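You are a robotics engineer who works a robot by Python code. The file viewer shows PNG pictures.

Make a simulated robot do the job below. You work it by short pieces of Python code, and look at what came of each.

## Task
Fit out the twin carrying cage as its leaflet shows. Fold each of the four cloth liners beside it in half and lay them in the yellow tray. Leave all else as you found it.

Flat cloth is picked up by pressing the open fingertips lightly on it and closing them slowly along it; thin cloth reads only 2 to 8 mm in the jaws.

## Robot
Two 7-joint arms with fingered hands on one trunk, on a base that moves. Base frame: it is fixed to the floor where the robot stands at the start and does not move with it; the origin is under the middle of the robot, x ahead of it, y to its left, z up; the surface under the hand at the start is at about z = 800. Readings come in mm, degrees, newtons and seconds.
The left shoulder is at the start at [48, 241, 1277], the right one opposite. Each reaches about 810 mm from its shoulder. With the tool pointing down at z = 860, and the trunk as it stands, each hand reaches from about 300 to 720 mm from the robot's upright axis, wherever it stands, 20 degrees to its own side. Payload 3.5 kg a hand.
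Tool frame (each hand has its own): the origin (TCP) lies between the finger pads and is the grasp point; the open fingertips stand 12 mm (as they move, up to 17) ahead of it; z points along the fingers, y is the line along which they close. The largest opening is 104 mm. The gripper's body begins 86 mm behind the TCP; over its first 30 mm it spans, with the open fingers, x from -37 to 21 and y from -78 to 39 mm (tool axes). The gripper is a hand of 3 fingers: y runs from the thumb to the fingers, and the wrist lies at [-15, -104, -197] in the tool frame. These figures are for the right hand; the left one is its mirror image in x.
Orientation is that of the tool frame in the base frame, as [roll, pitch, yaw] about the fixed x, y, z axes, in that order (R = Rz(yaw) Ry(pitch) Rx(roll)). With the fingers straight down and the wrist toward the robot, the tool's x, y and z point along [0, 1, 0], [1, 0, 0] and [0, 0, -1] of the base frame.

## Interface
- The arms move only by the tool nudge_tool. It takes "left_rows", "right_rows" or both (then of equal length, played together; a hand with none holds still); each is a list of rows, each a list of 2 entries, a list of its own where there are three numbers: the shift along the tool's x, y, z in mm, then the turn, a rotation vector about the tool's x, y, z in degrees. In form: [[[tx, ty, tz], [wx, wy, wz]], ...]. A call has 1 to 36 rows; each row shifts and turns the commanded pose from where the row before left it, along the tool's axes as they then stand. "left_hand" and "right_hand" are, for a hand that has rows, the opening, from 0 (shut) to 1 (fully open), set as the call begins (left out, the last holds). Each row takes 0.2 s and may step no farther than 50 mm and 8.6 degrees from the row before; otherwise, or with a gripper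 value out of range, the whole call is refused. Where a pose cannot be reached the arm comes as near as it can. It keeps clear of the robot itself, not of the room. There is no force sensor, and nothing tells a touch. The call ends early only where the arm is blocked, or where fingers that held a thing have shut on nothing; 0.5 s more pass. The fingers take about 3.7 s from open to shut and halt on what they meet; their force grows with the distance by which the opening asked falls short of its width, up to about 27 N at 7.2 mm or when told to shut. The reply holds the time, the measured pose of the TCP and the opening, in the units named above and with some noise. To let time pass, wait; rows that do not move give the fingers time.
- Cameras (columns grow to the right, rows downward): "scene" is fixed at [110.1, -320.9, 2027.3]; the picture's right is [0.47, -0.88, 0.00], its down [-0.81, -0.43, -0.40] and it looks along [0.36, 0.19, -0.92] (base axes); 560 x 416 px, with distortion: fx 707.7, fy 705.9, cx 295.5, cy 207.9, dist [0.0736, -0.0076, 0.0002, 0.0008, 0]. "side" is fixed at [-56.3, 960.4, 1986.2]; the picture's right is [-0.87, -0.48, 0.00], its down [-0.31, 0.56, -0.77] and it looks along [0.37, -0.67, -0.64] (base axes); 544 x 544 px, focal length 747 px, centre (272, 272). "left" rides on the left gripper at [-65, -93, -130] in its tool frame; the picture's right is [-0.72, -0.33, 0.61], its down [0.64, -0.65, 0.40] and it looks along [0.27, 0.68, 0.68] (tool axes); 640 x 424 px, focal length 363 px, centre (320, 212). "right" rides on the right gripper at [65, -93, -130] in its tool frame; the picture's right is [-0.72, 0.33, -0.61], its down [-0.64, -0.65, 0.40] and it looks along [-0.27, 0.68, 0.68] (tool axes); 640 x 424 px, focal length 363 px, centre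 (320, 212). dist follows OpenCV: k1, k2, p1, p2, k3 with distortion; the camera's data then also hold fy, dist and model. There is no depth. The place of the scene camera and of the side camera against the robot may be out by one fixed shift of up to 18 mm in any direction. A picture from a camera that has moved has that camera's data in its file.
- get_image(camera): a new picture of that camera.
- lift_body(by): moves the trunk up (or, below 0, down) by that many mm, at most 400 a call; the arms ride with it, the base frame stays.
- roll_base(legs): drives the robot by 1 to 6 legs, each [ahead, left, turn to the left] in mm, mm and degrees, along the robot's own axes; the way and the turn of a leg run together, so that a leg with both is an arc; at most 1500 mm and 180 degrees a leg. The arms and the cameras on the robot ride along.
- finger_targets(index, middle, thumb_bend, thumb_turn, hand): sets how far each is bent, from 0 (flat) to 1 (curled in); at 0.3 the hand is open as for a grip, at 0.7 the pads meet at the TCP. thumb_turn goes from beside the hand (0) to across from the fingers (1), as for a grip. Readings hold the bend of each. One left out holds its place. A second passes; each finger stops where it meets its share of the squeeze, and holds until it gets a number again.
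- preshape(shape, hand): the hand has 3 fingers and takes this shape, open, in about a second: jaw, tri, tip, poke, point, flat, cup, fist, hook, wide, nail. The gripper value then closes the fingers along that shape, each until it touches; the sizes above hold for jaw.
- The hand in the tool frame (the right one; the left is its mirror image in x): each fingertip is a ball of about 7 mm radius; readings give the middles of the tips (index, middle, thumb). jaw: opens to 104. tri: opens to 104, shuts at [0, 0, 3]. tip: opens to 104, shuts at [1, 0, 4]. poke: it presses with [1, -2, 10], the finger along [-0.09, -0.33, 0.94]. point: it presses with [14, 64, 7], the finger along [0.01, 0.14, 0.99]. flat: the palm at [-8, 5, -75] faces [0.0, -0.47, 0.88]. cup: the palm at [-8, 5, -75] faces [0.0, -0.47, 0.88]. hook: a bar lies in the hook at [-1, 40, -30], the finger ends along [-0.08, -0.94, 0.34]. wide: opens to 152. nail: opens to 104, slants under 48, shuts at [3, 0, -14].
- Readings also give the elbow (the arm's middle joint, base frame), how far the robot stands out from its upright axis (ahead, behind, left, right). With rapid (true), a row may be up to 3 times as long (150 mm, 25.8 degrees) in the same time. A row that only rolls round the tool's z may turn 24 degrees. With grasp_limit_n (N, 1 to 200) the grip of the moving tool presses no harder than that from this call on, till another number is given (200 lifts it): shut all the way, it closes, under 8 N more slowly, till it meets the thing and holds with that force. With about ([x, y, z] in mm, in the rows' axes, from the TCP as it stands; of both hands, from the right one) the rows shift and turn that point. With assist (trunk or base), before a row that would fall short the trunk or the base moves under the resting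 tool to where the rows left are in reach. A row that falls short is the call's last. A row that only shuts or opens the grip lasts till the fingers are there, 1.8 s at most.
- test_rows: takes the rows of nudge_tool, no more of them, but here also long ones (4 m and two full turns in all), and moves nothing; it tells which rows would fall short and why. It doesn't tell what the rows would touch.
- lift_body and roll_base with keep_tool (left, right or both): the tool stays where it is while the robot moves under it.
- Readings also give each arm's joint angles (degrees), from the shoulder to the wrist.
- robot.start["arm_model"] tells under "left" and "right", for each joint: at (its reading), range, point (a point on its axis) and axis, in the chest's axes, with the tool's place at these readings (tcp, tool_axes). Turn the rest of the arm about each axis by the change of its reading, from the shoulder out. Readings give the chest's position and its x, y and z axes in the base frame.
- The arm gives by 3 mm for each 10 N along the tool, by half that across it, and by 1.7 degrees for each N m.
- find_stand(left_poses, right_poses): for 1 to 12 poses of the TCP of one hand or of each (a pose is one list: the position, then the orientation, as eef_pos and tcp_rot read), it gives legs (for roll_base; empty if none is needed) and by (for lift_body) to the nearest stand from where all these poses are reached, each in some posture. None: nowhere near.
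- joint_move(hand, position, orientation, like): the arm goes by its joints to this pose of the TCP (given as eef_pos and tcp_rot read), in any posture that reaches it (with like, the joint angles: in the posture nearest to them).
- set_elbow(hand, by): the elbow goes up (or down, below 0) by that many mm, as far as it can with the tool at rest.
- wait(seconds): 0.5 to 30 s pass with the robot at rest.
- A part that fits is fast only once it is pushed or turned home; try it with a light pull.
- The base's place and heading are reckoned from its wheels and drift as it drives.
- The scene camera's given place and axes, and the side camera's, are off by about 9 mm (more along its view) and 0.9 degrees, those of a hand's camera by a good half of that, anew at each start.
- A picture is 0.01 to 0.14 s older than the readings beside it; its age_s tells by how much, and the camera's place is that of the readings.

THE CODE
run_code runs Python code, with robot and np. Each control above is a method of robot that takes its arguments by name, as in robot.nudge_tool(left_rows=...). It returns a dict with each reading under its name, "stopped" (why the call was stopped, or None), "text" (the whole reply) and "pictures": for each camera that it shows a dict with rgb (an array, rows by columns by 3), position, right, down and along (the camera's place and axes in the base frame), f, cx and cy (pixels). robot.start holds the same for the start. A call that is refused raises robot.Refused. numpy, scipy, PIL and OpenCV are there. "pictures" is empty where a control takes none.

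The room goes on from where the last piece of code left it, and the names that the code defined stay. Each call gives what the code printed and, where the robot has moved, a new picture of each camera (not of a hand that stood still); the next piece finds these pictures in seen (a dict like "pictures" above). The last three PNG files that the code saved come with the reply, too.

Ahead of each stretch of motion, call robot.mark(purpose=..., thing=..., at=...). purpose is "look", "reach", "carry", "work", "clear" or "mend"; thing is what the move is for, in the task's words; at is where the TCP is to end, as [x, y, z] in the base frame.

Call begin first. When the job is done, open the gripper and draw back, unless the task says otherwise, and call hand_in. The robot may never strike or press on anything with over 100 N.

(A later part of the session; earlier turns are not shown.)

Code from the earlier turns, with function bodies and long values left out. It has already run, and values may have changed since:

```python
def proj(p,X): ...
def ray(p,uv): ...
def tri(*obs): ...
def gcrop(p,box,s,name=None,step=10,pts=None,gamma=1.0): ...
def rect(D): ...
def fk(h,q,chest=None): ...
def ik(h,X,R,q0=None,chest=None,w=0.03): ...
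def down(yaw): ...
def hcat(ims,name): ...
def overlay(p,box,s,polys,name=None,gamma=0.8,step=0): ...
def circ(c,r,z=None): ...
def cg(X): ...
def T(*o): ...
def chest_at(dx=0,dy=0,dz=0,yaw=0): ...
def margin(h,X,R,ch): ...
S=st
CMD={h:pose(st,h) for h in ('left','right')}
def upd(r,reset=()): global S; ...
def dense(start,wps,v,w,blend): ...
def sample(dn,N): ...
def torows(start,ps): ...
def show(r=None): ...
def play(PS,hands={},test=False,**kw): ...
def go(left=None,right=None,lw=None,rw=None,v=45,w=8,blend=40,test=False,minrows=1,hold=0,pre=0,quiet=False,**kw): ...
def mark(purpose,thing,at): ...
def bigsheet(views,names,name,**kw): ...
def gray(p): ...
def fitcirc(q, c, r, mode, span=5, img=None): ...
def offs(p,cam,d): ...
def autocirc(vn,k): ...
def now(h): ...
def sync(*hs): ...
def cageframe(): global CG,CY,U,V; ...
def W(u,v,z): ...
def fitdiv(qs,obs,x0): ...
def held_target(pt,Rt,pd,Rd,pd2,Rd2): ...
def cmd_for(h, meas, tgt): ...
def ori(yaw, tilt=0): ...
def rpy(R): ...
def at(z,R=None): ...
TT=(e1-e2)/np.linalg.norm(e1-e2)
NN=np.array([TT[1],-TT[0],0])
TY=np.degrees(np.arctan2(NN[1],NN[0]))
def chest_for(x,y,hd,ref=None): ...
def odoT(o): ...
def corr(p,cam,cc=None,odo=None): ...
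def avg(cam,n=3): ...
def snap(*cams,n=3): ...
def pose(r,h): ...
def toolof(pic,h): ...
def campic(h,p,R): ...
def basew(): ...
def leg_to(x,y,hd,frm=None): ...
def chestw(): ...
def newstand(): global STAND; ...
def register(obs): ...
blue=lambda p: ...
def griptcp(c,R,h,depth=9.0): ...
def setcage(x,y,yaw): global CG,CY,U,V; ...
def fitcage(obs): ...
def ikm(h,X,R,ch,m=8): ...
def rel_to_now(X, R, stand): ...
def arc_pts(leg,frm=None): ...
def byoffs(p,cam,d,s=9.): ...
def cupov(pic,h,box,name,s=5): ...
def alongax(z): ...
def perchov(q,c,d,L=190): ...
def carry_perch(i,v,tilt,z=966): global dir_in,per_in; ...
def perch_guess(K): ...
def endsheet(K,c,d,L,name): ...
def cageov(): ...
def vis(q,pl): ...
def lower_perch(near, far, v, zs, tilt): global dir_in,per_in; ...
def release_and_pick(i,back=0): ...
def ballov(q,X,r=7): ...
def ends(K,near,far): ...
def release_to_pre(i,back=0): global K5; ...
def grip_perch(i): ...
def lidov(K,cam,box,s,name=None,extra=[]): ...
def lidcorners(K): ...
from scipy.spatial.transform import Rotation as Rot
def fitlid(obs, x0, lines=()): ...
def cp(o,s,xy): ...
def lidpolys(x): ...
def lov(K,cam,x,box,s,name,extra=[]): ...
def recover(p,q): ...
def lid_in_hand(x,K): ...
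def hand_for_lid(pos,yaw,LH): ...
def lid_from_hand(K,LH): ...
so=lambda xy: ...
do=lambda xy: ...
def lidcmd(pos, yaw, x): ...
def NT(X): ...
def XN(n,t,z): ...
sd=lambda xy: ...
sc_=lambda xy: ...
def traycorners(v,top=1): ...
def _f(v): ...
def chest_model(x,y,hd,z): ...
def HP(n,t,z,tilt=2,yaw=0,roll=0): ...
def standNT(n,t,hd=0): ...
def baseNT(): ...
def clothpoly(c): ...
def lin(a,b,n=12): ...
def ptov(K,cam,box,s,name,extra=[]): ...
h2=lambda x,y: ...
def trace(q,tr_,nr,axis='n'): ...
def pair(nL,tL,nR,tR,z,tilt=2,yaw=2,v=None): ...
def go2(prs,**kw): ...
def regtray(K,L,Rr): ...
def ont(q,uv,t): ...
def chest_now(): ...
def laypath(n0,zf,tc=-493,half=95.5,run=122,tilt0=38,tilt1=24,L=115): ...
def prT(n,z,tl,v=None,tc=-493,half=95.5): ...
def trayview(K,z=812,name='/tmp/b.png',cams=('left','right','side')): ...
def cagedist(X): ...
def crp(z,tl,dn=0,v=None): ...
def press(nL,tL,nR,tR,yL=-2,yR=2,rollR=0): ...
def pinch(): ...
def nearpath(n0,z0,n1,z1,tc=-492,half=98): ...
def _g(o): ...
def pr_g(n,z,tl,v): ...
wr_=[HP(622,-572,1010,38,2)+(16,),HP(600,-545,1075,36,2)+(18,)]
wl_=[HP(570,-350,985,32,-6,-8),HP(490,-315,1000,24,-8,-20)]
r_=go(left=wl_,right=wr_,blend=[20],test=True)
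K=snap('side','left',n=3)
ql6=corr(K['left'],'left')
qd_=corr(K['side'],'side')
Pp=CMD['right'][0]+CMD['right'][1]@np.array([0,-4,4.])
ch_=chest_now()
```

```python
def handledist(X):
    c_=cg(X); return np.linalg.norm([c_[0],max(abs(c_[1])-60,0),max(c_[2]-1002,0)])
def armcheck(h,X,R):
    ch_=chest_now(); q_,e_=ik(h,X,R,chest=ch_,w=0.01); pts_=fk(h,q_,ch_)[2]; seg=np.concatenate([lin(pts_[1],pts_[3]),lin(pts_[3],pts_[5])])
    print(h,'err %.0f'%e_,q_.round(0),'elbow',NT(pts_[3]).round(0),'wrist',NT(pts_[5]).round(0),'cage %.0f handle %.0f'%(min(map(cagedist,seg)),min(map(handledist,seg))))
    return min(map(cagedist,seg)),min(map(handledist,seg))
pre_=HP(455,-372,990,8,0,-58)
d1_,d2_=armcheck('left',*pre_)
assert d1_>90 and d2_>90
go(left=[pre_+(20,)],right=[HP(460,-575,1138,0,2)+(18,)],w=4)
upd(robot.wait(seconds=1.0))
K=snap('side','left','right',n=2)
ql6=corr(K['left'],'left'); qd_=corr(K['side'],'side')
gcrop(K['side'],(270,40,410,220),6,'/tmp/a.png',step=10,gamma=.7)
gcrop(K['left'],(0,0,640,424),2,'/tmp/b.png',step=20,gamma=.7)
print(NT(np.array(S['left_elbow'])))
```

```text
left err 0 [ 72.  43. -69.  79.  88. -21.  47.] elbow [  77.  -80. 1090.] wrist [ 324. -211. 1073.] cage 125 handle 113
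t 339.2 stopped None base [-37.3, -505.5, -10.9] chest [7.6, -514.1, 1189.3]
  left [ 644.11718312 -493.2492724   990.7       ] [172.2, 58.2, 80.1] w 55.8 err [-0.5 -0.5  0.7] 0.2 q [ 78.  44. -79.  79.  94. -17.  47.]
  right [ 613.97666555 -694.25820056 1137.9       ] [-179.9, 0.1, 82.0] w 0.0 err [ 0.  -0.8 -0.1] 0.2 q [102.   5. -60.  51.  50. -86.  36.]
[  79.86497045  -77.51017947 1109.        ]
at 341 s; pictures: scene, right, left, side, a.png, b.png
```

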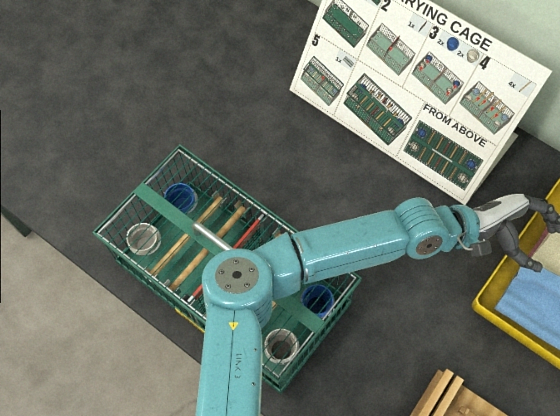

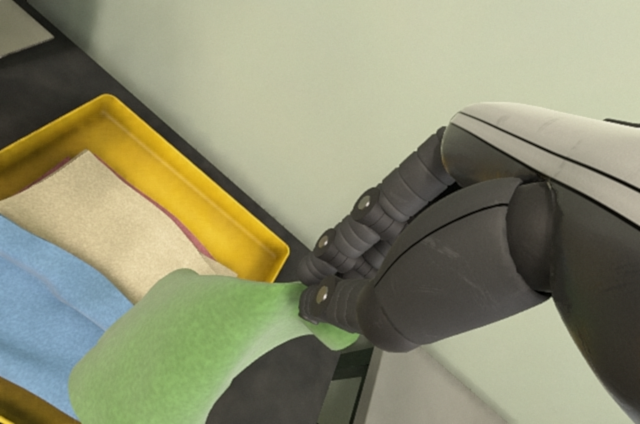

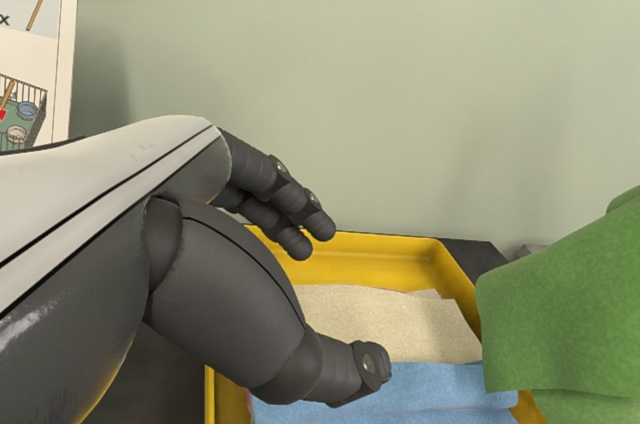

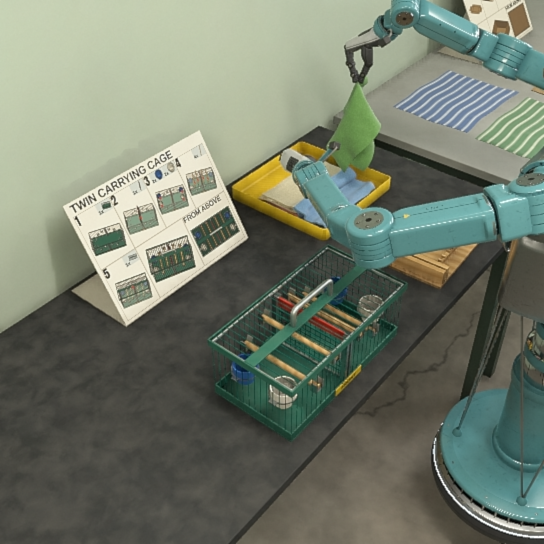

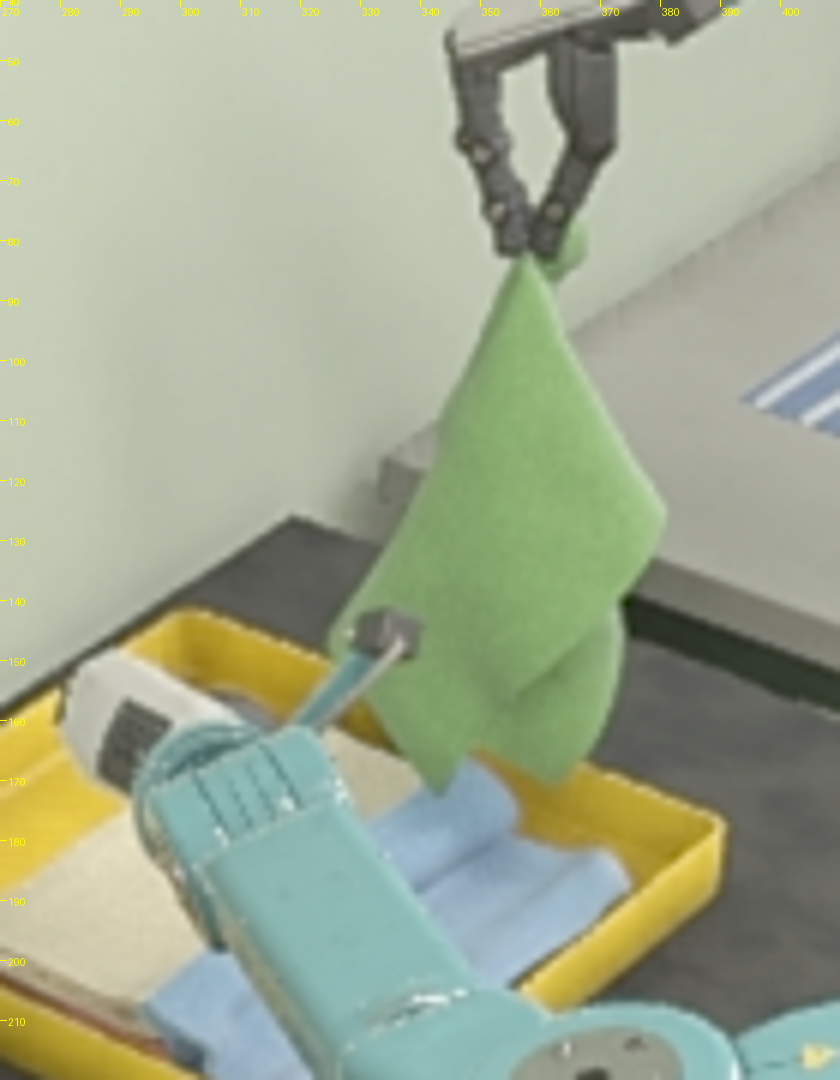

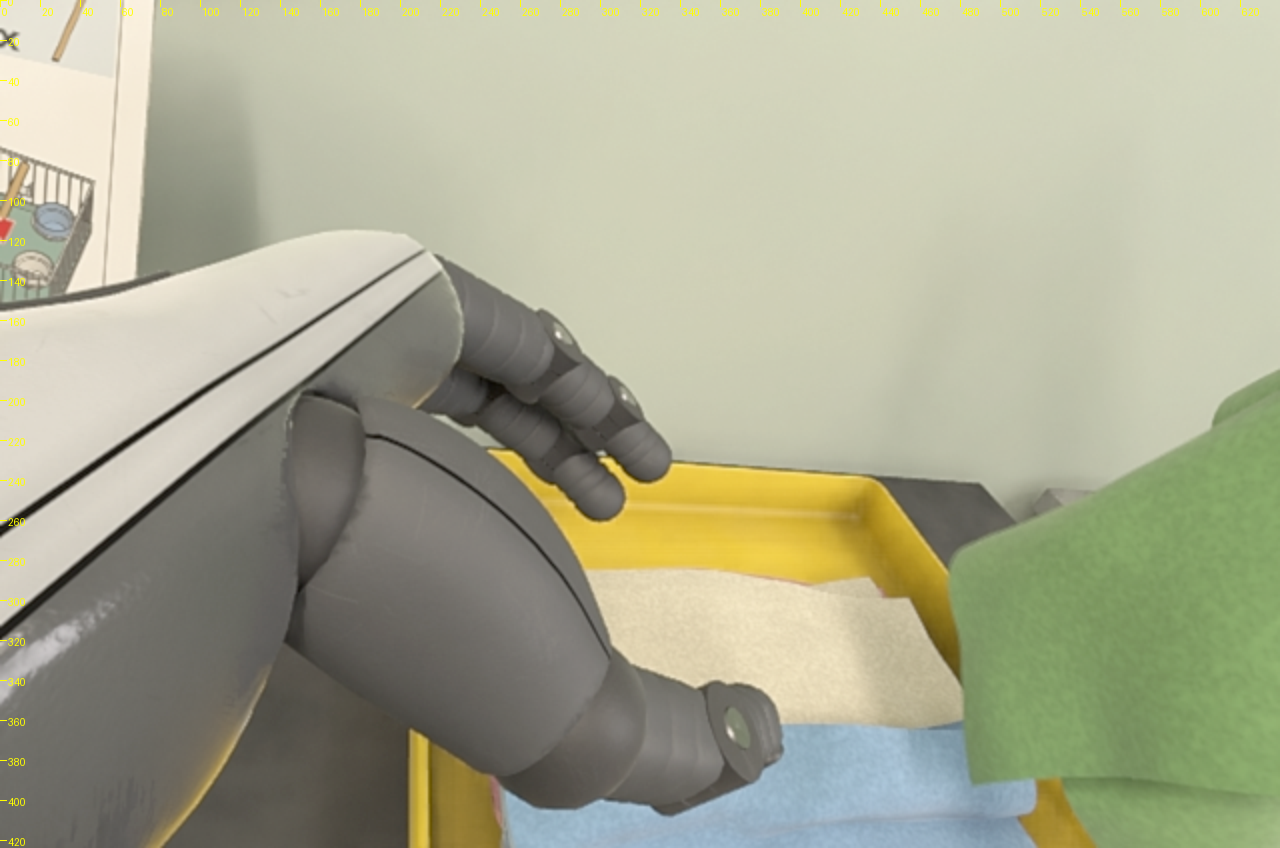

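```python
K=snap('side','left','right',n=3)
ql6=corr(K['left'],'left'); qd_=corr(K['side'],'side'); qr6=corr(K['right'],'right')
hcat([gcrop(K['left'],(460,250,640,424),4.5,None,step=10,gamma=.7),gcrop(K['side'],(315,115,390,180),12,None,step=5,gamma=.7)],'/tmp/a.png')
for nm_,a_,b_ in (('crest',(475,285),(325,147)),('corner',(486,392),(343.3,172.7))):
    X_,e_=tri((ql6,a_),(qd_,b_)); print(nm_,NT(X_).round(0),e_)
```

```text
crest [ 482. -487.  968.] [array([-1., -4.]), array([0.7, 0.8])]
corner [ 451. -531.  881.] [array([-0.1, -0. ]), array([0., 0.])]
at 341 s; pictures: a.png
```

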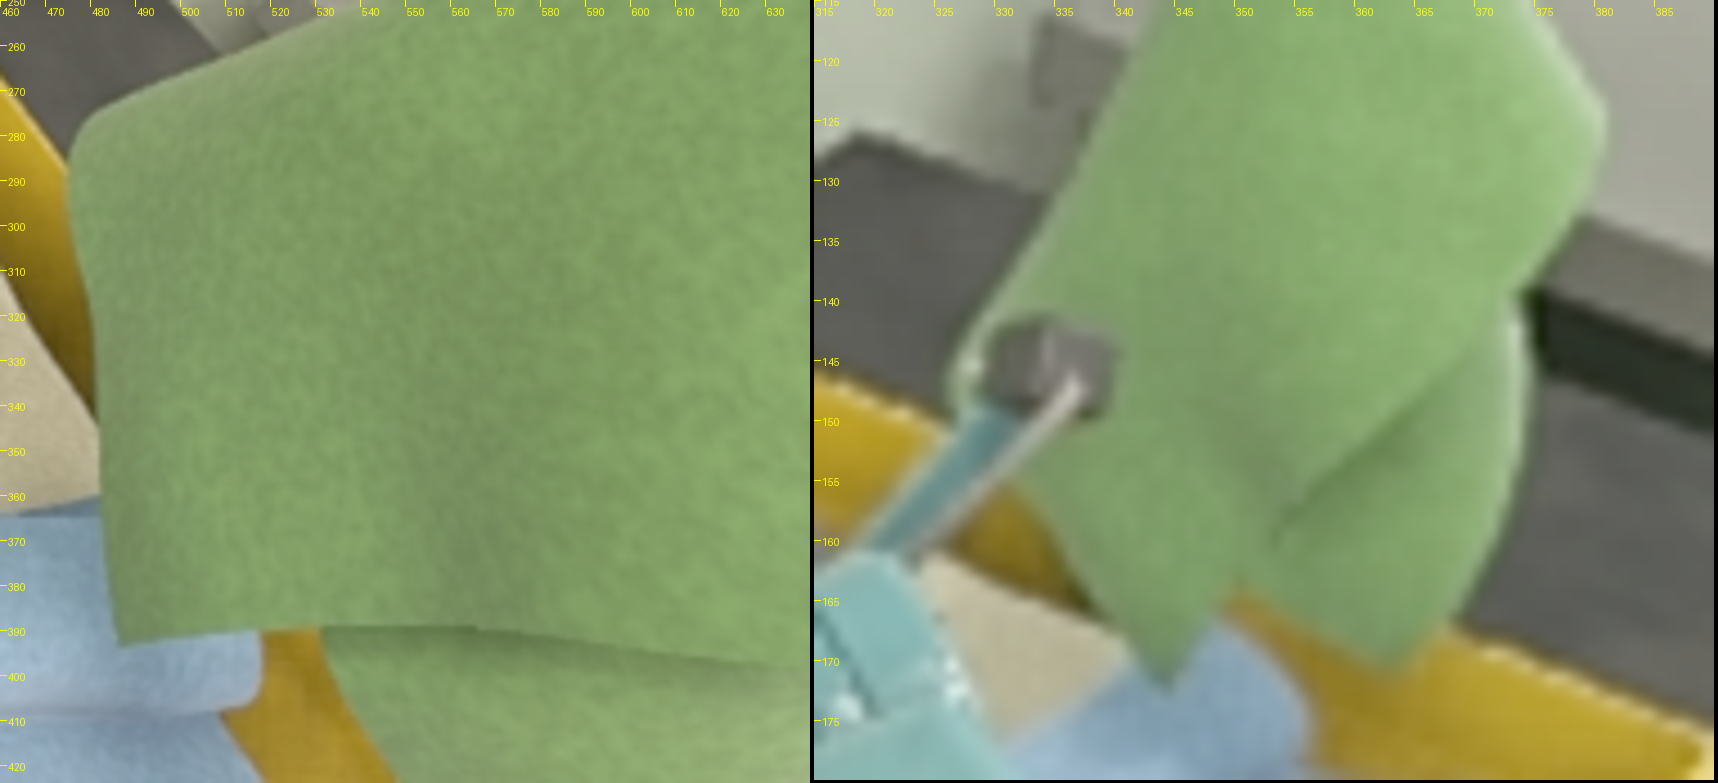

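```python
show()
K=snap(n=3)
for c in K: print(c,K[c]['rgb'].shape, NT(corr(K[c],c)['position']).round(0))
hcat([gcrop(K['scene'],(0,0,560,416),1.6,step=40),gcrop(K['side'],(200,0,544,400),2,step=20)],'a.png')
hcat([gcrop(K['left'],(0,0,640,424),1.4,step=40),gcrop(K['right'],(0,0,640,424),1.4,step=40)],'b.png')
```

```text
t 340.3 stopped None base [-37.2, -505.5, -10.9] chest [7.7, -514.0, 1189.3]
  left [ 644.31709433 -492.94921323  990.7       ] [172.2, 58.2, 80.1] w 55.8 err [-0.3 -0.2  0.7] 0.2 q [ 78.  44. -79.  79.  94. -17.  47.]
  right [ 614.17663595 -694.15814138 1138.1       ] [-179.9, 0.2, 82.0] w 0.0 err [ 0.2 -0.7  0.1] 0.3 q [102.   5. -60.  51.  50. -86.  36.]
scene (416, 560, 3) [ -96. -308. 2028.]
side (544, 544, 3) [-494.  933. 1985.]
left (424, 640, 3) [ 348. -306. 1106.]
right (424, 640, 3) [ 366. -515. 1260.]
at 341 s; pictures: a.png, b.png
```

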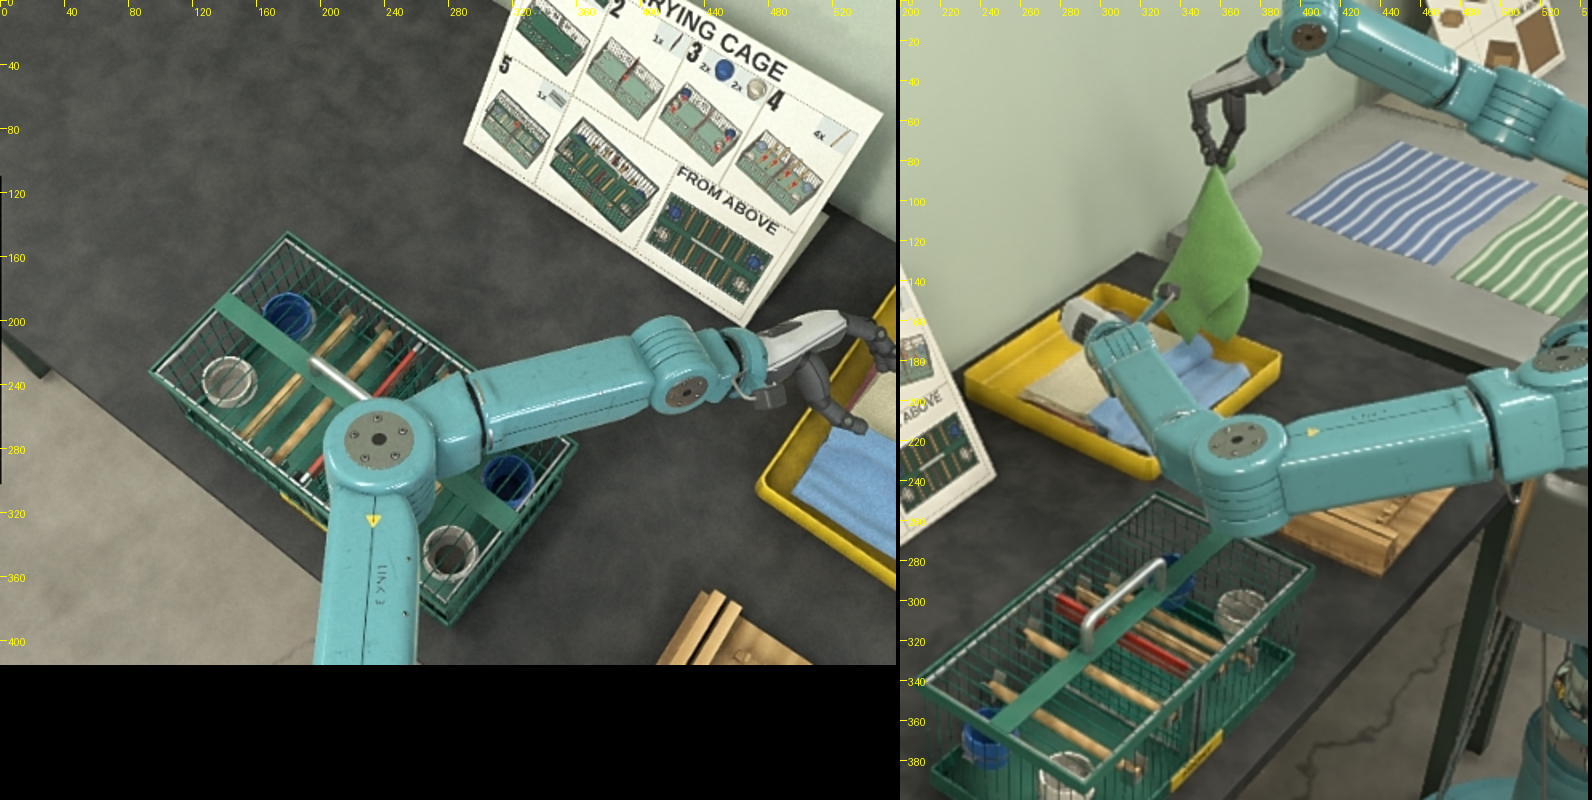

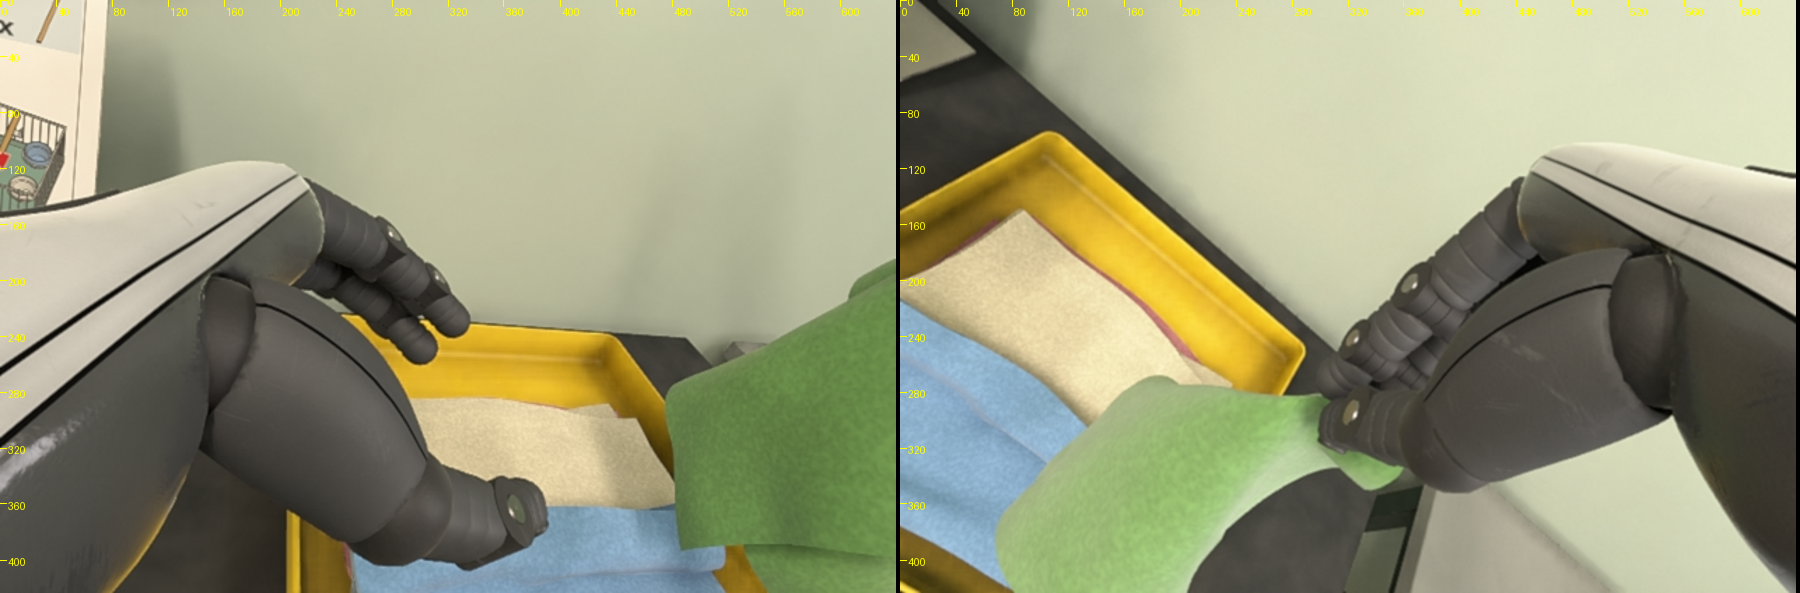

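```python
K=snap('side','left','right',n=6)
Q={c:corr(K[c],c) for c in K}
hcat([gcrop(K['side'],(320,70,400,185),8,step=10),gcrop(K['left'],(440,160,640,424),3.4,step=20,gamma=0.8)],'a.png')
for h in('left','right'):
    print(h,[ (j['range']) for j in robot.start['arm_model'][h]['joints']] if 'joints' in robot.start['arm_model'][h] else robot.start['arm_model'][h])
```

```text
left {'at': [57.37, 41.88, -57.86, 128.29, 35.44, -97.62, 66.42], 'range': [[-66.0, 170.0], [-23.0, 147.0], [-147.0, 147.0], [2.0, 144.0], [-164.0, 164.0], [-115.0, 115.0], [-172.0, 172.0]], 'point': [[20.0, 173.5, 0.0], [20.0, 240.5, 0.0], [76.7, 300.9, -36.3], [231.0, 423.8, -117.0], [277.5, 346.6, -91.3], [317.3, 174.7, -22.9], [353.6, 174.7, -64.2]], 'axis': [[0.0, -1.0, 0.0], [0.5392, 0.0, 0.8421], [-0.627, -0.6676, 0.4015], [-0.1575, -0.3961, -0.9046], [-0.2102, 0.9085, -0.3612], [-0.6878, -0.4, -0.6058], [-0.6608, -0.0005, 0.7506]], 'slides': [False, False, False, False, False, False, False], 'tcp': [436.4, 159.7, -211.7], 'tool_axes': [[-0.0003, 1.0, 0.0004], [0.9971, 0.0003, 0.076], [0.076, 0.0004, -0.9971]]}
right {'at': [14.76, 32.87, -4.46, 124.14, 26.65, -91.18, 20.98], 'range': [[-66.0, 170.0], [-23.0, 147.0], [-147.0, 147.0], [2.0, 144.0], [-164.0, 164.0], [-115.0, 115.0], [-172.0, 172.0]], 'point': [[20.0, -173.5, 0.0], [20.0, -240.5, 0.0], [39.4, -289.6, -73.5], [112.5, -402.3, -238.8], [194.5, -382.2, -198.4], [324.6, -314.3, -78.7], [360.9, -314.4, -120.0]], 'axis': [[0.0, -1.0, 0.0], [-0.967, 0.0, -0.2547], [0.214, -0.5427, -0.8122], [-0.0626, -0.8374, 0.543], [0.6868, 0.3586, 0.6322], [0.2689, -0.9335, 0.2374], [0.661, -0.0004, -0.7504]], 'slides': [False, False, False, False, False, False, False], 'tcp': [443.7, -299.3, -267.4], 'tool_axes': [[-0.0002, 1.0, -0.0007], [0.9971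, 0.0002, 0.0763], [0.0763, -0.0007, -0.9971]]}
at 341 s; pictures: a.png
```

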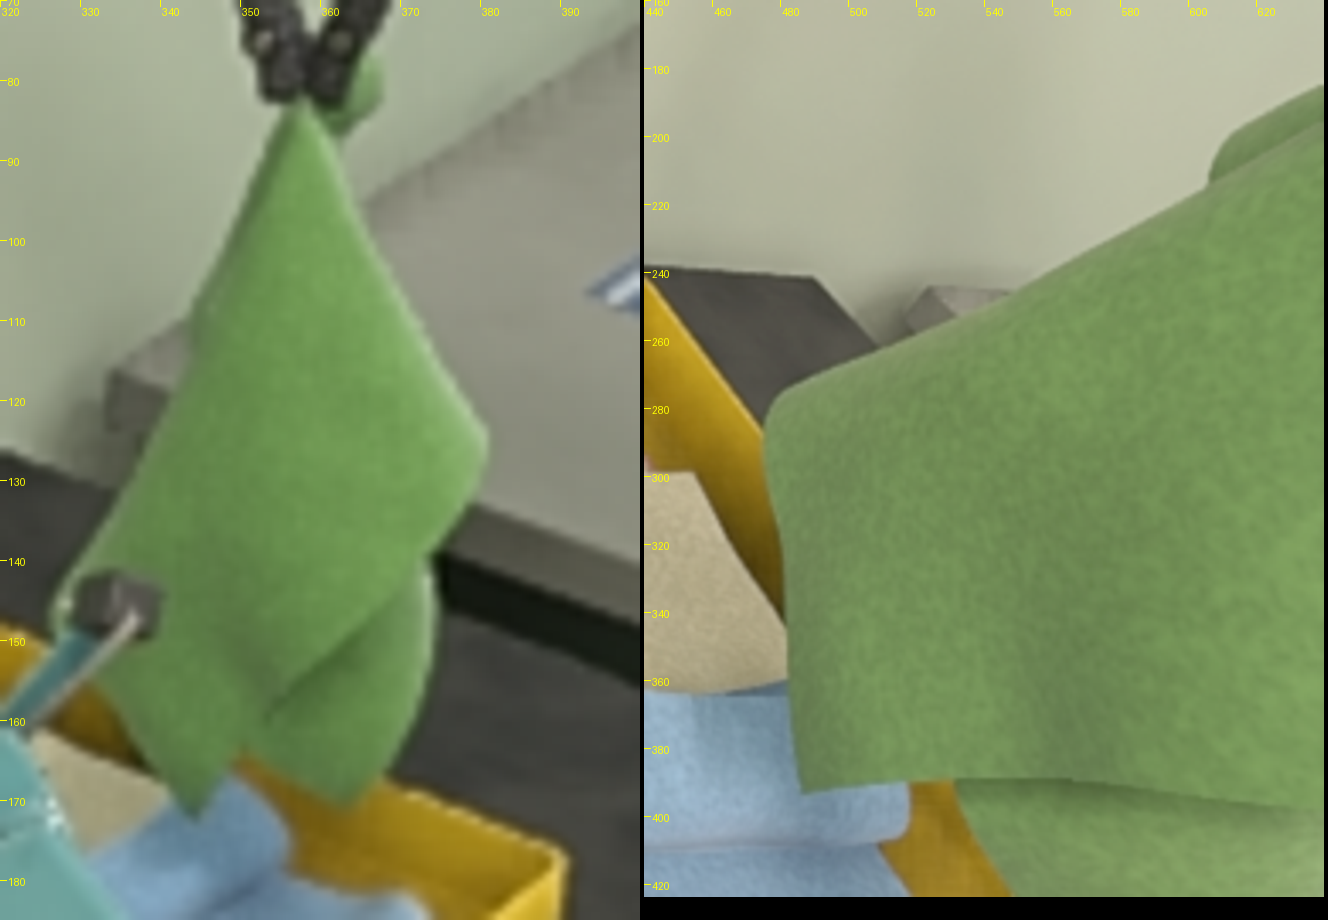

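```python
def dens(P,k=40):
    P=np.array(P,float); return np.concatenate([np.linspace(P[i],P[i+1],k,endpoint=False) for i in range(len(P)-1)]+[P[-1:]])
def curve3(qa,Pa,qb,Pb):
    out=[]; Db=dens(Pb)
    for a in Pa:
        best=None
        for b in Db:
            X,e=tri((qa,np.array(a,float)),(qb,b)); s=np.abs(e[0]).sum()+np.abs(e[1]).sum()
            if best is None or s<best[0]: best=(s,X,b)
        out.append(best[1]); print(a,best[2].round(0),NT(best[1]).round(0),round(best[0],1))
    return np.array(out)
print('corner',[ (NT(x).round(1),e) for x,e in [tri((Q['side'],np.array([344,172.5])),(Q['left'],np.array([486.5,393])))]])
print('B');EB=curve3(Q['left'],[(505,391),(530,389),(565,389),(600,394),(638,398)],Q['side'],[(344,172.5),(349,165),(353,159.5),(360,153),(368,146),(374,139),(381,127)])
print('A');EA=curve3(Q['left'],[(483,370),(481,345),(480,320),(475,290)],Q['side'],[(344,172.5),(339,166),(333,157),(326.5,148)])
```

```text
corner [(array([ 449.3, -531.6,  882.1]), [array([-0.2,  0.2]), array([1. , 0.2])])]
B
(505, 391) [346. 169.] [ 444. -535.  895.] 0.1
(530, 389) [350. 164.] [ 434. -536.  914.] 0.2
(565, 389) [355. 158.] [ 423. -539.  935.] 0.1
(600, 394) [359. 154.] [ 410. -539.  952.] 0.1
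(638, 398) [364. 150.] [ 400. -543.  966.] 0.1
A
(483, 370) [338. 165.] [ 441. -489.  931.] 0.1
(481, 345) [334. 159.] [ 446. -478.  951.] 0.0
(480, 320) [332. 155.] [ 465. -492.  949.] 0.0
(475, 290) [327. 149.] [ 459. -462.  984.] 0.1
at 341 s; pictures: none, as the robot has not moved
```

```python
NL=tri((Q['side'],np.array([344,172.5])),(Q['left'],np.array([486.5,393])))[0]
uB=EB[2]-NL; uB/=np.linalg.norm(uB)
def ntv(v): return (NT(NL+v*100)-NT(NL))/100
for c,uv in(('left',(481.5,350)),('side',(335,160))):
    q=Q[c]; nrm=np.cross(ray(q,np.array(uv,float)),NL-q['position']); a=np.cross(nrm,uB); a/=np.linalg.norm(a)
    if a[2]<0:a=-a
    nn=np.cross(a,uB)
    print(c,'A',ntv(a).round(2),'B',ntv(uB).round(2),'normal',ntv(nn).round(2))
    if c=='left': uA=a
pts=[NL+uA*s for s in range(0,140,10)]+[NL+uB*s for s in range(0,110,10)]
hcat([gcrop(K['right'],(0,220,360,424),3,step=20,pts=proj(Q['right'],np.array(pts))),gcrop(K['side'],(320,70,400,185),6,step=10,pts=proj(Q['side'],np.array(pts)))],'a.png')
gcrop(K['left'],(440,160,640,424),3,'b.png',step=20,pts=proj(Q['left'],np.array(pts)))
```

```text
left A [ 0.89 -0.19  0.42] B [-0.45 -0.12  0.89] normal [-0.12 -0.97 -0.2 ]
side A [ 0.87 -0.3   0.4 ] B [-0.45 -0.12  0.89] normal [-0.21 -0.95 -0.24]
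at 341 s; pictures: a.png, b.png
```

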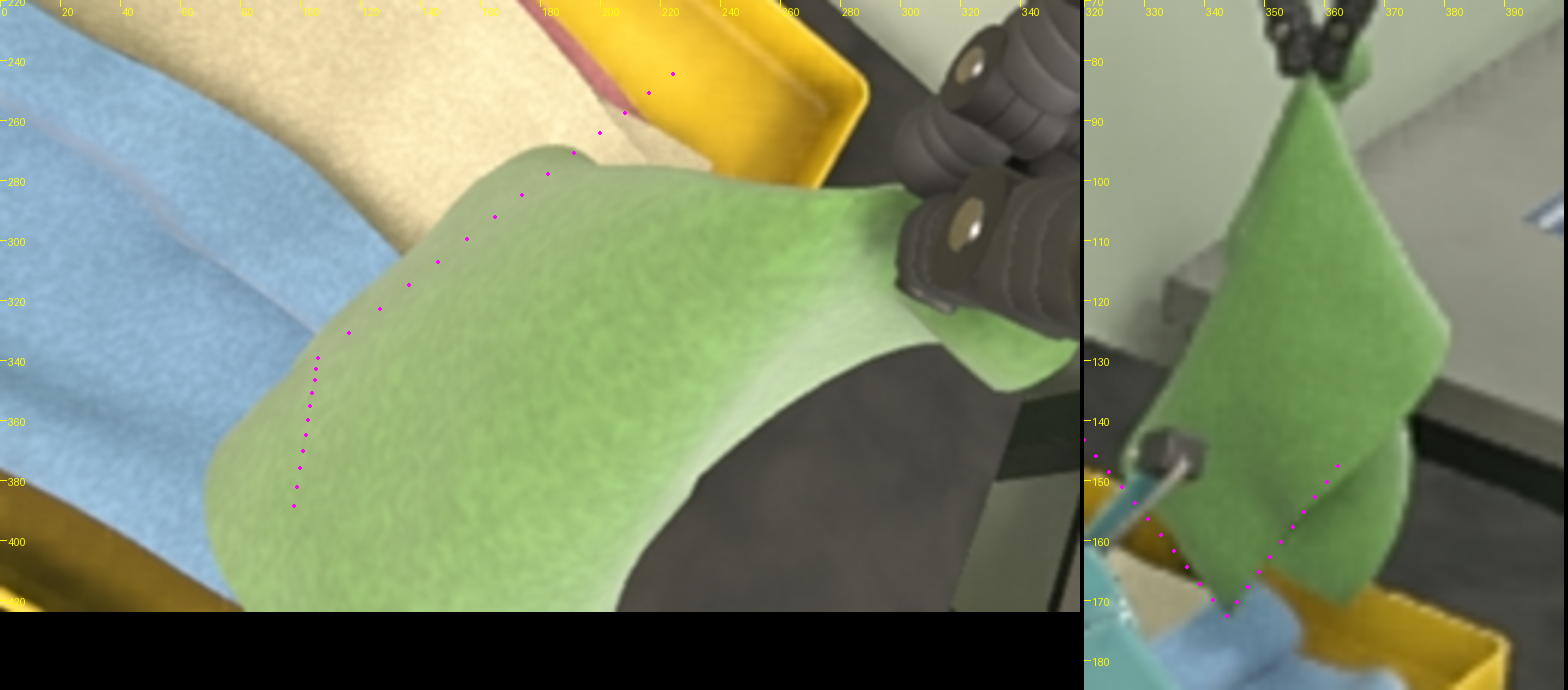

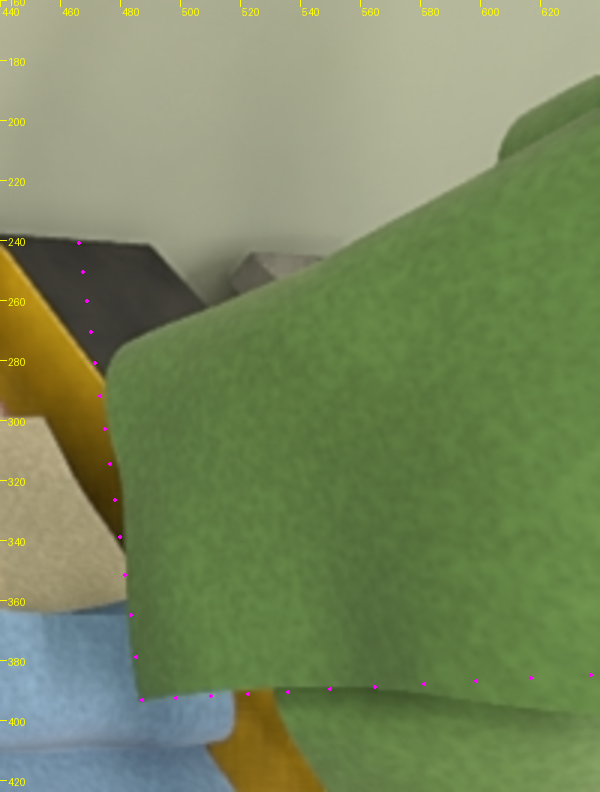

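```python
Pr=pose(S,'right')[0]
def onsphere(q,uv,C,r):
    d=ray(q,np.array(uv,float)); o=q['position']-C; b=o@d; D=b*b-(o@o-r*r)
    return [q['position']+d*(-b+s*np.sqrt(D)) for s in(-1,1)] if D>0 else None
print('dist NL',np.linalg.norm(NL-Pr))
for r in(255,262,270): print(r,[NT(x).round(0) for x in onsphere(Q['side'],(363,171),Pr,r)])
print('layer2 edge'); E2=curve3(Q['left'],[(531,390),(538,408),(547,423)],Q['side'],[(340,158),(350,165),(357,169),(363,171),(370,163),(374,150)])
X,e=tri((Q['side'],np.array([326.5,148])),(Q['left'],np.array([475.,288])),(Q['right'],np.array([185.,269])));print('crest',NT(X).round(0),e)
print(TY)
```

```text
dist NL 260.04409552834534
255 [array([ 321., -418.,  994.]), array([ 407., -561.,  889.])]
262 [array([ 313., -406., 1003.]), array([ 414., -574.,  880.])]
270 [array([ 306., -393., 1012.]), array([ 422., -586.,  871.])]
layer2 edge
(531, 390) [356. 169.] [ 464. -618.  847.] 0.1
(538, 408) [357. 169.] [ 436. -574.  879.] 0.0
(547, 423) [359. 170.] [ 422. -563.  887.] 0.1
crest [ 520. -543.  926.] [array([-0.7,  0.6]), array([ 0.9, -4.1]), array([-1.7,  3.7])]
-10.103616466871483
at 341 s; pictures: none, as the robot has not moved
```

```python
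def ntR(v): v=np.asarray(v,float); return np.r_[v[0]*np.array(NN[:2])+v[1]*np.array(TT[:2]),v[2]]
def HA(n,t,z,psi,phi,spin=0,h='left'):
    # level hand: fingers toward azimuth psi (from +n), pitched up phi; left hand: fingers on the left, thumb on the right; right hand mirrored
    p,f=np.radians([psi,phi]); zt=ntR([np.cos(f)*np.cos(p),np.cos(f)*np.sin(p),np.sin(f)]); yt=ntR([-np.sin(p),np.cos(p),0])*(1 if h=='left' else -1)
    R_=np.stack([np.cross(yt,zt),yt,zt],1)@Rot.from_euler('z',spin,degrees=True).as_matrix()
    return XN(n,t,z),R_
ch=chest_now(); print('shoulders',[NT(fk(h,S[h+'_joint angles'],ch)[2][1]).round(0) for h in('left','right')])
for z in(1040,1100):
  for psi in(-15,-30,-45):
    for phi in(0,15,30):
        print(z,psi,phi,end=' '); armcheck('left',*HA(450,-500,z,psi,phi))
for z in(1260,1320):
  for yaw in(2,-20):
    for tl in (0,15):
        print(z,yaw,tl,end=' '); armcheck('right',*HP(450,-540,z,tl,yaw))
```

```text
shoulders [array([-144., -262., 1186.]), array([-150., -743., 1186.])]
1040 -15 0 left err 0 [ 51.  -8. -54.  73. 123.  79. -15.] elbow [  68. -328.  980.] wrist [ 232. -550. 1025.] cage 160 handle 305
1040 -15 15 left err 0 [ 49. -11. -52.  61. 104.  73.   7.] elbow [  58. -342.  976.] wrist [ 243. -553.  974.] cage 172 handle 320
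1040 -15 30 left err 0 [ 55. -16. -59.  38.  96.  80.  36.] elbow [  72. -371. 1005.] wrist [ 265. -559.  928.] cage 201 handle 339
1040 -30 0 left err 0 [ 57.   8. -66.  85. 141.  73. -10.] elbow [  92. -248.  997.] wrist [ 227. -492. 1025.] cage 91 handle 222
1040 -30 15 left err 0 [ 48.   2. -57.  75. 114.  62.   8.] elbow [  61. -279.  964.] wrist [ 236. -497.  974.] cage 111 handle 261
1040 -30 30 left err 0 [ 50.  -4. -58.  57.  94.  65.  36.] elbow [  65. -309.  973.] wrist [ 256. -509.  928.] cage 142 handle 288
1040 -45 0 left err 0 [ 67.  21. -79.  91. 151.  60.   1.] elbow [ 110. -185. 1041.] wrist [ 237. -434. 1025.] cage 90 handle 161
1040 -45 15 left err 0 [ 53.  14. -64.  81. 121.  50.  16.] elbow [  75. -219.  982.] wrist [ 244. -442.  974.] cage 58 handle 199
1040 -45 30 left err 0 [ 50.   6. -61.  66.  94.  52.  45.] elbow [  68. -260.  970.] wrist [ 261. -458.  928.] cage 93 handle 240
1100 -15 0 left err 0 [ 57.  -7. -54.  79. 130.  84. -22.] elbow [  89. -324. 1003.] wrist [ 232. -550. 1085.] cage 163 handle 296
1100 -15 15 left err 0 [ 51. -10. -50.  70. 109.  74.  -4.] elbow [  69. -339.  985.] wrist [ 243. -553. 1034.] cage 171 handle 314
1100 -15 30 left err 0 [ 54. -13. -53.  54.  96.  76.  22.] elbow [  76. -353.  999.] wrist [ 265. -559.  988.] cage 186 handle 324
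1100 -30 0 left err 0 [ 66.  10. -68.  91. 150.  79. -14.] elbow [ 116. -240. 1033.] wrist [ 227. -492. 1085.] cage 107 handle 211
1100 -30 15 left err 0 [ 54.   4. -58.  83. 124.  66.  -2.] elbow [  82. -268.  986.] wrist [ 236. -497. 1034.] cage 105 handle 244
1100 -30 30 left err 0 [ 51.  -2. -54.  69.  99.  62.  23.] elbow [  71. -300.  976.] wrist [ 256. -509.  988.] cage 133 handle 277
1100 -45 0 left err 0 [ 76.  22. -80.  96. 161.  64.  -3.] elbow [ 127. -177. 1081.] wrist [ 237. -434. 1085.] cage 128 handle 165
1100 -45 15 left err 0 [ 61.  17. -68.  89. 135.  56.   9.] elbow [  99. -203. 1017.] wrist [ 244. -442. 1034.] cage 72 handle 177
1100 -45 30 left err 0 [ 52.   8. -57.  76. 104.  49.  31.] elbow [  75. -249.  978.] wrist [ 261. -458.  988.] cage 85 handle 228
1260 2 0 right err 7 [124. -14. -56.  11.  54. -83.  22.] elbow [ 103. -649. 1324.] wrist [ 337. -562. 1452.] cage 607 handle 692
1260 2 15 right err 0 [112.   2. -59.  56.  45. -87.  42.] elbow [ 140. -735. 1272.] wrist [ 299. -560. 1423.] cage 612 handle 692
1260 -20 0 right err 16 [124. -17. -62.  11.  48. -88.  44.] elbow [  97. -631. 1321.] wrist [ 326. -528. 1446.] cage 591 handle 670
1260 -20 15 right err 0 [117.  -9. -65.  40.  38. -94.  57.] elbow [ 125. -676. 1294.] wrist [ 302. -502. 1423.] cage 577 handle 650
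1320 2 0 right err 25 [129. -13. -57.  11.  56. -83.  21.] elbow [  91. -654. 1347.] wrist [ 313. -571. 1496.] cage 618 handle 711
1320 2 15 right err 0 [122.  -4. -58.  37.  48. -84.  33.] elbow [ 118. -699. 1321.] wrist [ 299. -560. 1483.] cage 632 handle 721
1320 -20 0 right err 33 [129. -16. -62.  11.  50. -88.  43.] elbow [  85. -636. 1344.] wrist [ 303. -538. 1490.] cage 607 handle 692
1320 -20 15 right err 6 [129. -20. -65.  11.  43. -84.  45.] elbow [  81. -620. 1338.] wrist [ 295. -506. 1478.] cage 593 handle 669
at 341 s; pictures: none, as the robot has not moved
```

```python
Rg=HP(400,-540,1290,2,-13)
G0=NL+25*uA+25*uB
p0,R0=CMD['right']; Mrot=Rot.from_euler('z',-15,degrees=True).as_matrix()
Gp=Rg[0]+Mrot@(G0-p0); print('G pred',NT(Gp).round(0))
Lg=HA(*NT(Gp),-33,25); Lpre=(Lg[0]-110*Lg[1][:,2],Lg[1]); print(NT(Lpre[0]).round(0))
armcheck('left',*Lpre); armcheck('right',*Rg)
Rm_=Rot.from_matrix([CMD['left'][1],Lpre[1]])
from scipy.spatial.transform import Slerp
Lmid=(XN(375,-395,1010),Slerp([0,1],Rm_)(0.5).as_matrix()); armcheck('left',*Lmid)
print(np.degrees((Rm_[1]*Rm_[0].inv()).magnitude()))
go(left=[Lmid,Lpre],right=[Rg],lw=46,v=30,w=7,test=True)
```

```text
G pred [ 409. -506. 1067.]
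[ 326. -451. 1020.]
left err 0 [ 27.  14. -57. 100.  96.  64.  16.] elbow [ -30. -212.  910.] wrist [ 124. -445.  923.] cage 83 handle 251
right err 0 [ 123.   -8.  -59.   35.   49. -101.   46.] elbow [ 111. -678. 1325.] wrist [ 288. -530. 1483.] cage 623 handle 699
left err 0 [ 63.  49. -85. 109. 134.  45.  12.] elbow [  39.  -55. 1064.] wrist [ 182. -283.  989.] cage 71 handle 113
73.03772083791394
12 rows: every row is in reach
left fingertips at the last pose, as now bent (base frame): [[527.0, -526.0, 1028.0], [533.0, -530.0, 1012.0], [479.0, -579.0, 1022.0]]
right fingertips at the last pose, as now bent (base frame): [[564.0, -646.0, 1286.0], [557.0, -660.0, 1286.0], [549.0, -647.0, 1287.0]]
at 341 s; pictures: scene, side
```

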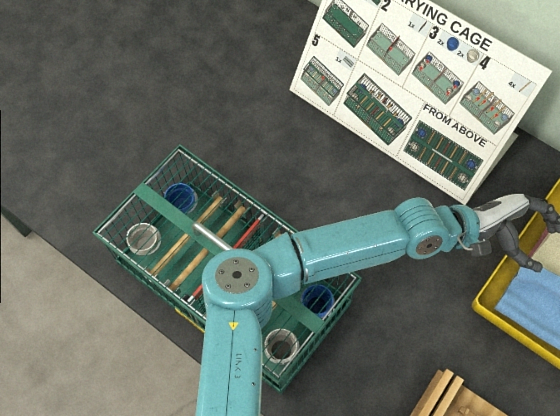

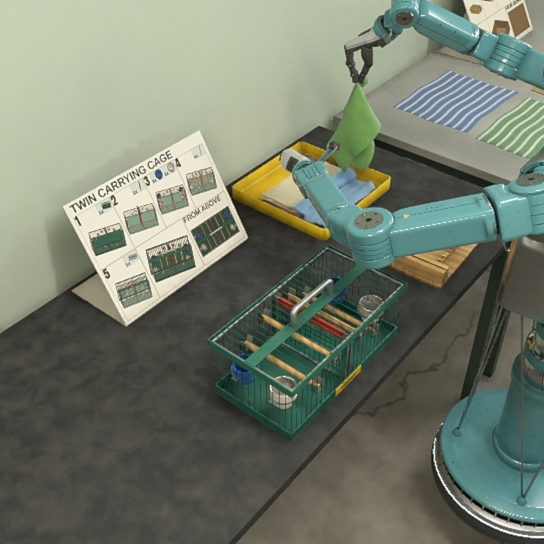

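```python
mark('mend','green liner',CMD['right'][0]+[0,0,100])
r=upd(robot.lift_body(by=100)); sync(); print(r['text'][:300]); show()
print([NT(CMD[h][0]).round(0) for h in('left','right')])
Rg=HP(410,-545,1380,2,-13)
Gp=Rg[0]+Mrot@(G0-p0); print('G pred',NT(Gp).round(0))
Lg=HA(*NT(Gp),-33,22); Lpre=(Lg[0]-100*Lg[1][:,2],Lg[1]); print(NT(Lpre[0]).round(0))
armcheck('left',*CMD['left']);armcheck('left',*Lpre); armcheck('right',*Rg)
Rm_=Rot.from_matrix([CMD['left'][1],Lpre[1]])
Lmid=(XN(390,-405,1110),Slerp([0,1],Rm_)(0.5).as_matrix()); armcheck('left',*Lmid)
go(left=[Lmid,Lpre],right=[Rg],lw=46,v=30,w=7,test=True)
```

```text
time: 342.6
left_eef_pos: [643.1, -495.1, 1089.0]
left_tcp_rot: [172.4, 58.2, 80.6]
left_width: 55.8
left_shape: jaw
left_bend: [0.49, 0.48, 0.49, 1.0]
left_fingertips: [[-5.7, 35.4, 3.8], [11.6, 36.3, 4.1], [0.2, -35.4, 2.8]]
left_joint angles: [55.9, 30.2, -40.5, 69.9, 78.0, -37.4, 36.1]
left_elbo
t 342.6 stopped None base [-37.2, -505.5, -10.9] chest [-16.7, -509.2, 1289.2]
  left [ 644.8171239  -493.04906526 1089.        ] [172.4, 58.2, 80.6] w 55.8 err [ 0.3 -0.1 -1.1] 0.2 q [ 56.  30. -40.  70.  78. -37.  36.]
  right [ 615.37669508 -694.35778626 1237.2       ] [179.8, 0.5, 82.0] w 0.0 err [ 1.3 -0.3 -0.7] 0.3 q [ 96.  -7. -36.  34.  26. -84.  22.]
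[array([ 455., -372., 1090.]), array([ 460., -576., 1238.])]
G pred [ 419. -511. 1157.]
[ 342. -460. 1119.]
left err 0 [ 56.  30. -41.  70.  78. -37.  36.] elbow [  58. -128. 1138.] wrist [ 323. -212. 1173.] cage 185 handle 184
left err 0 [ 10. -10. -25.  93.  71.  31.  18.] elbow [-113. -328.  997.] wrist [ 136. -451. 1031.] cage 218 handle 379
right err 5 [121. -18. -37.  11.  25. -90.  34.] elbow [  68. -636. 1434.] wrist [ 292. -537. 1570.] cage 666 handle 743
left err 0 [ 18.  -2.  -4. 101.  34. -28.  50.] elbow [ -67. -274. 1003.] wrist [ 196. -294. 1095.] cage 138 handle 265
12 rows: right hand would fall short: row 10, 12 (row 10: the arm is stretched; short by 16.0 mm and 1.0 degrees; the last pose is in reach with the trunk moved by 50.0 mm; with assist the robot looks for a place from which the rows are in reach)
left fingertips at the last pose, as now bent (base frame): [[540.0, -537.0, 1126.0], [546.0, -540.0, 1110.0], [493.0, -589.0, 1120.0]]
right fingertips at the last pose, as now bent (base frame): [[573.0, -653.0, 1377.0], [566.0, -667.0, 1377.0], [558.0, -654.0, 1377.0]]
at 343 s; pictures: scene, right, left, side
```

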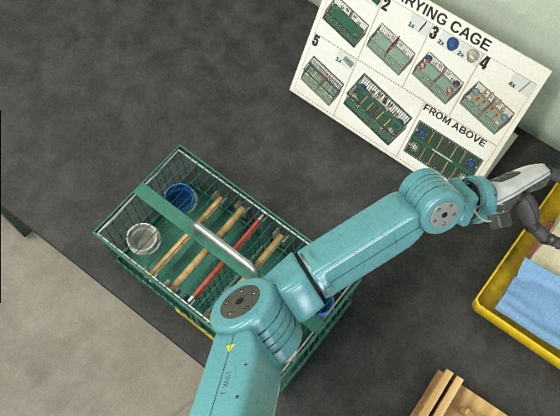

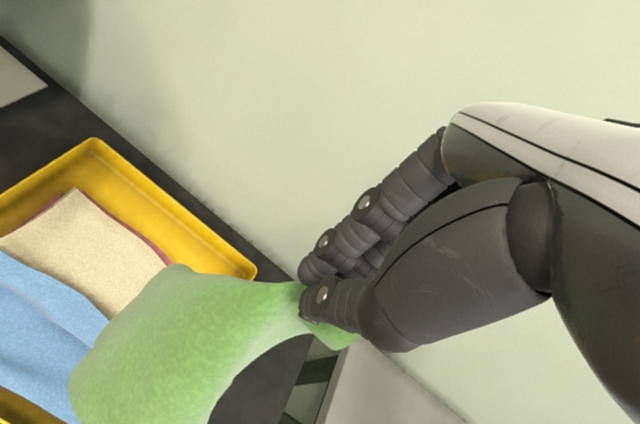

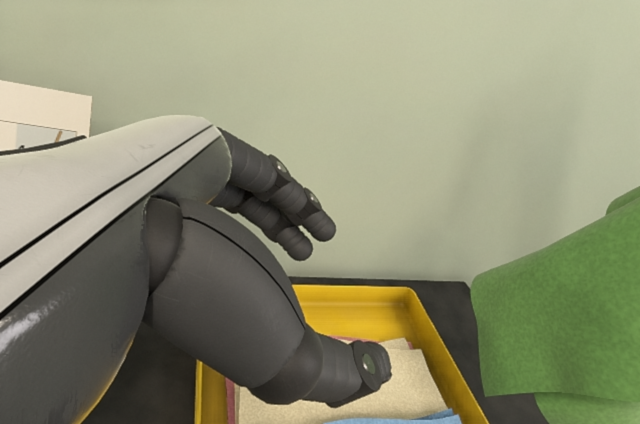

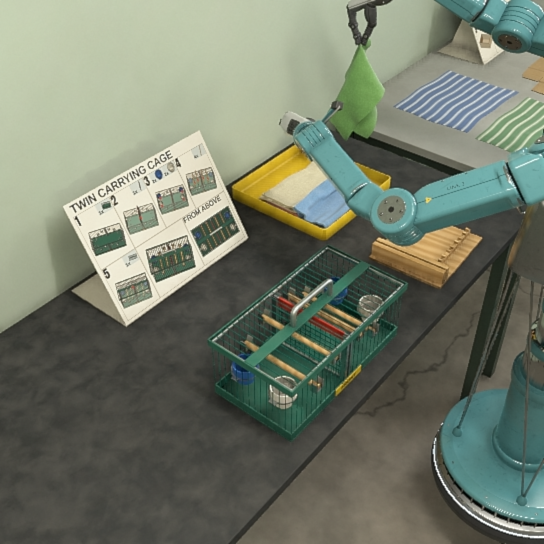

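```python
Rg=HP(410,-545,1340,2,-13)
Gp=Rg[0]+Mrot@(G0-p0); print('G pred',NT(Gp).round(0))
Lg=HA(*NT(Gp),-33,20); Lpre=(Lg[0]-100*Lg[1][:,2],Lg[1]); print(NT(Lpre[0]).round(0))
Rm_=Rot.from_matrix([CMD['left'][1],Lpre[1]])
Lmid=(XN(392,-408,1090),Slerp([0,1],Rm_)(0.5).as_matrix())
c1=armcheck('left',*Lpre); c2=armcheck('left',*Lmid); armcheck('right',*Rg)
r=go(left=[Lmid,Lpre],right=[Rg],lw=46,v=30,w=7,test=True)
if 'every row' in r['text'] and min(c1[0],c2[0])>105:
    mark('mend','green liner',Lpre[0])
    go(left=[Lmid,Lpre],right=[Rg],lw=46,v=30,w=7)
```

```text
G pred [ 419. -511. 1117.]
[ 341. -460. 1083.]
left err 0 [ 10.  -7. -28.  88.  69.  35.  23.] elbow [-112. -313.  995.] wrist [ 133. -449. 1001.] cage 205 handle 370
left err 0 [ 18.  -2.  -4.  98.  36. -26.  47.] elbow [ -70. -274. 1002.] wrist [ 198. -297. 1079.] cage 137 handle 264
right err 0 [108. -13. -37.  33.  21. -99.  39.] elbow [ 103. -663. 1379.] wrist [ 298. -535. 1533.] cage 652 handle 727
12 rows: every row is in reach
left fingertips at the last pose, as now bent (base frame): [[540.0, -536.0, 1090.0], [545.0, -539.0, 1073.0], [492.0, -588.0, 1084.0]]
right fingertips at the last pose, as now bent (base frame): [[573.0, -653.0, 1337.0], [566.0, -667.0, 1337.0], [558.0, -654.0, 1337.0]]
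t 348.5 stopped None base [-37.2, -505.5, -10.9] chest [-16.7, -509.1, 1287.2]
  left [ 516.03639432 -558.18717767 1082.6       ] [0.6, 70.0, -42.8] w 45.4 err [-0.7  0.7  0.1] 0.3 q [ 50.  19. -89.  89. 120.  85.  27.]
  right [ 570.36506717 -655.07110465 1341.1       ] [177.8, 0.0, 66.9] w 0.0 err [0.4 0.1 1.1] 0.2 q [117.  -7. -73.  32.  60. -92.  48.]
at 349 s; pictures: scene, right, left, side
```

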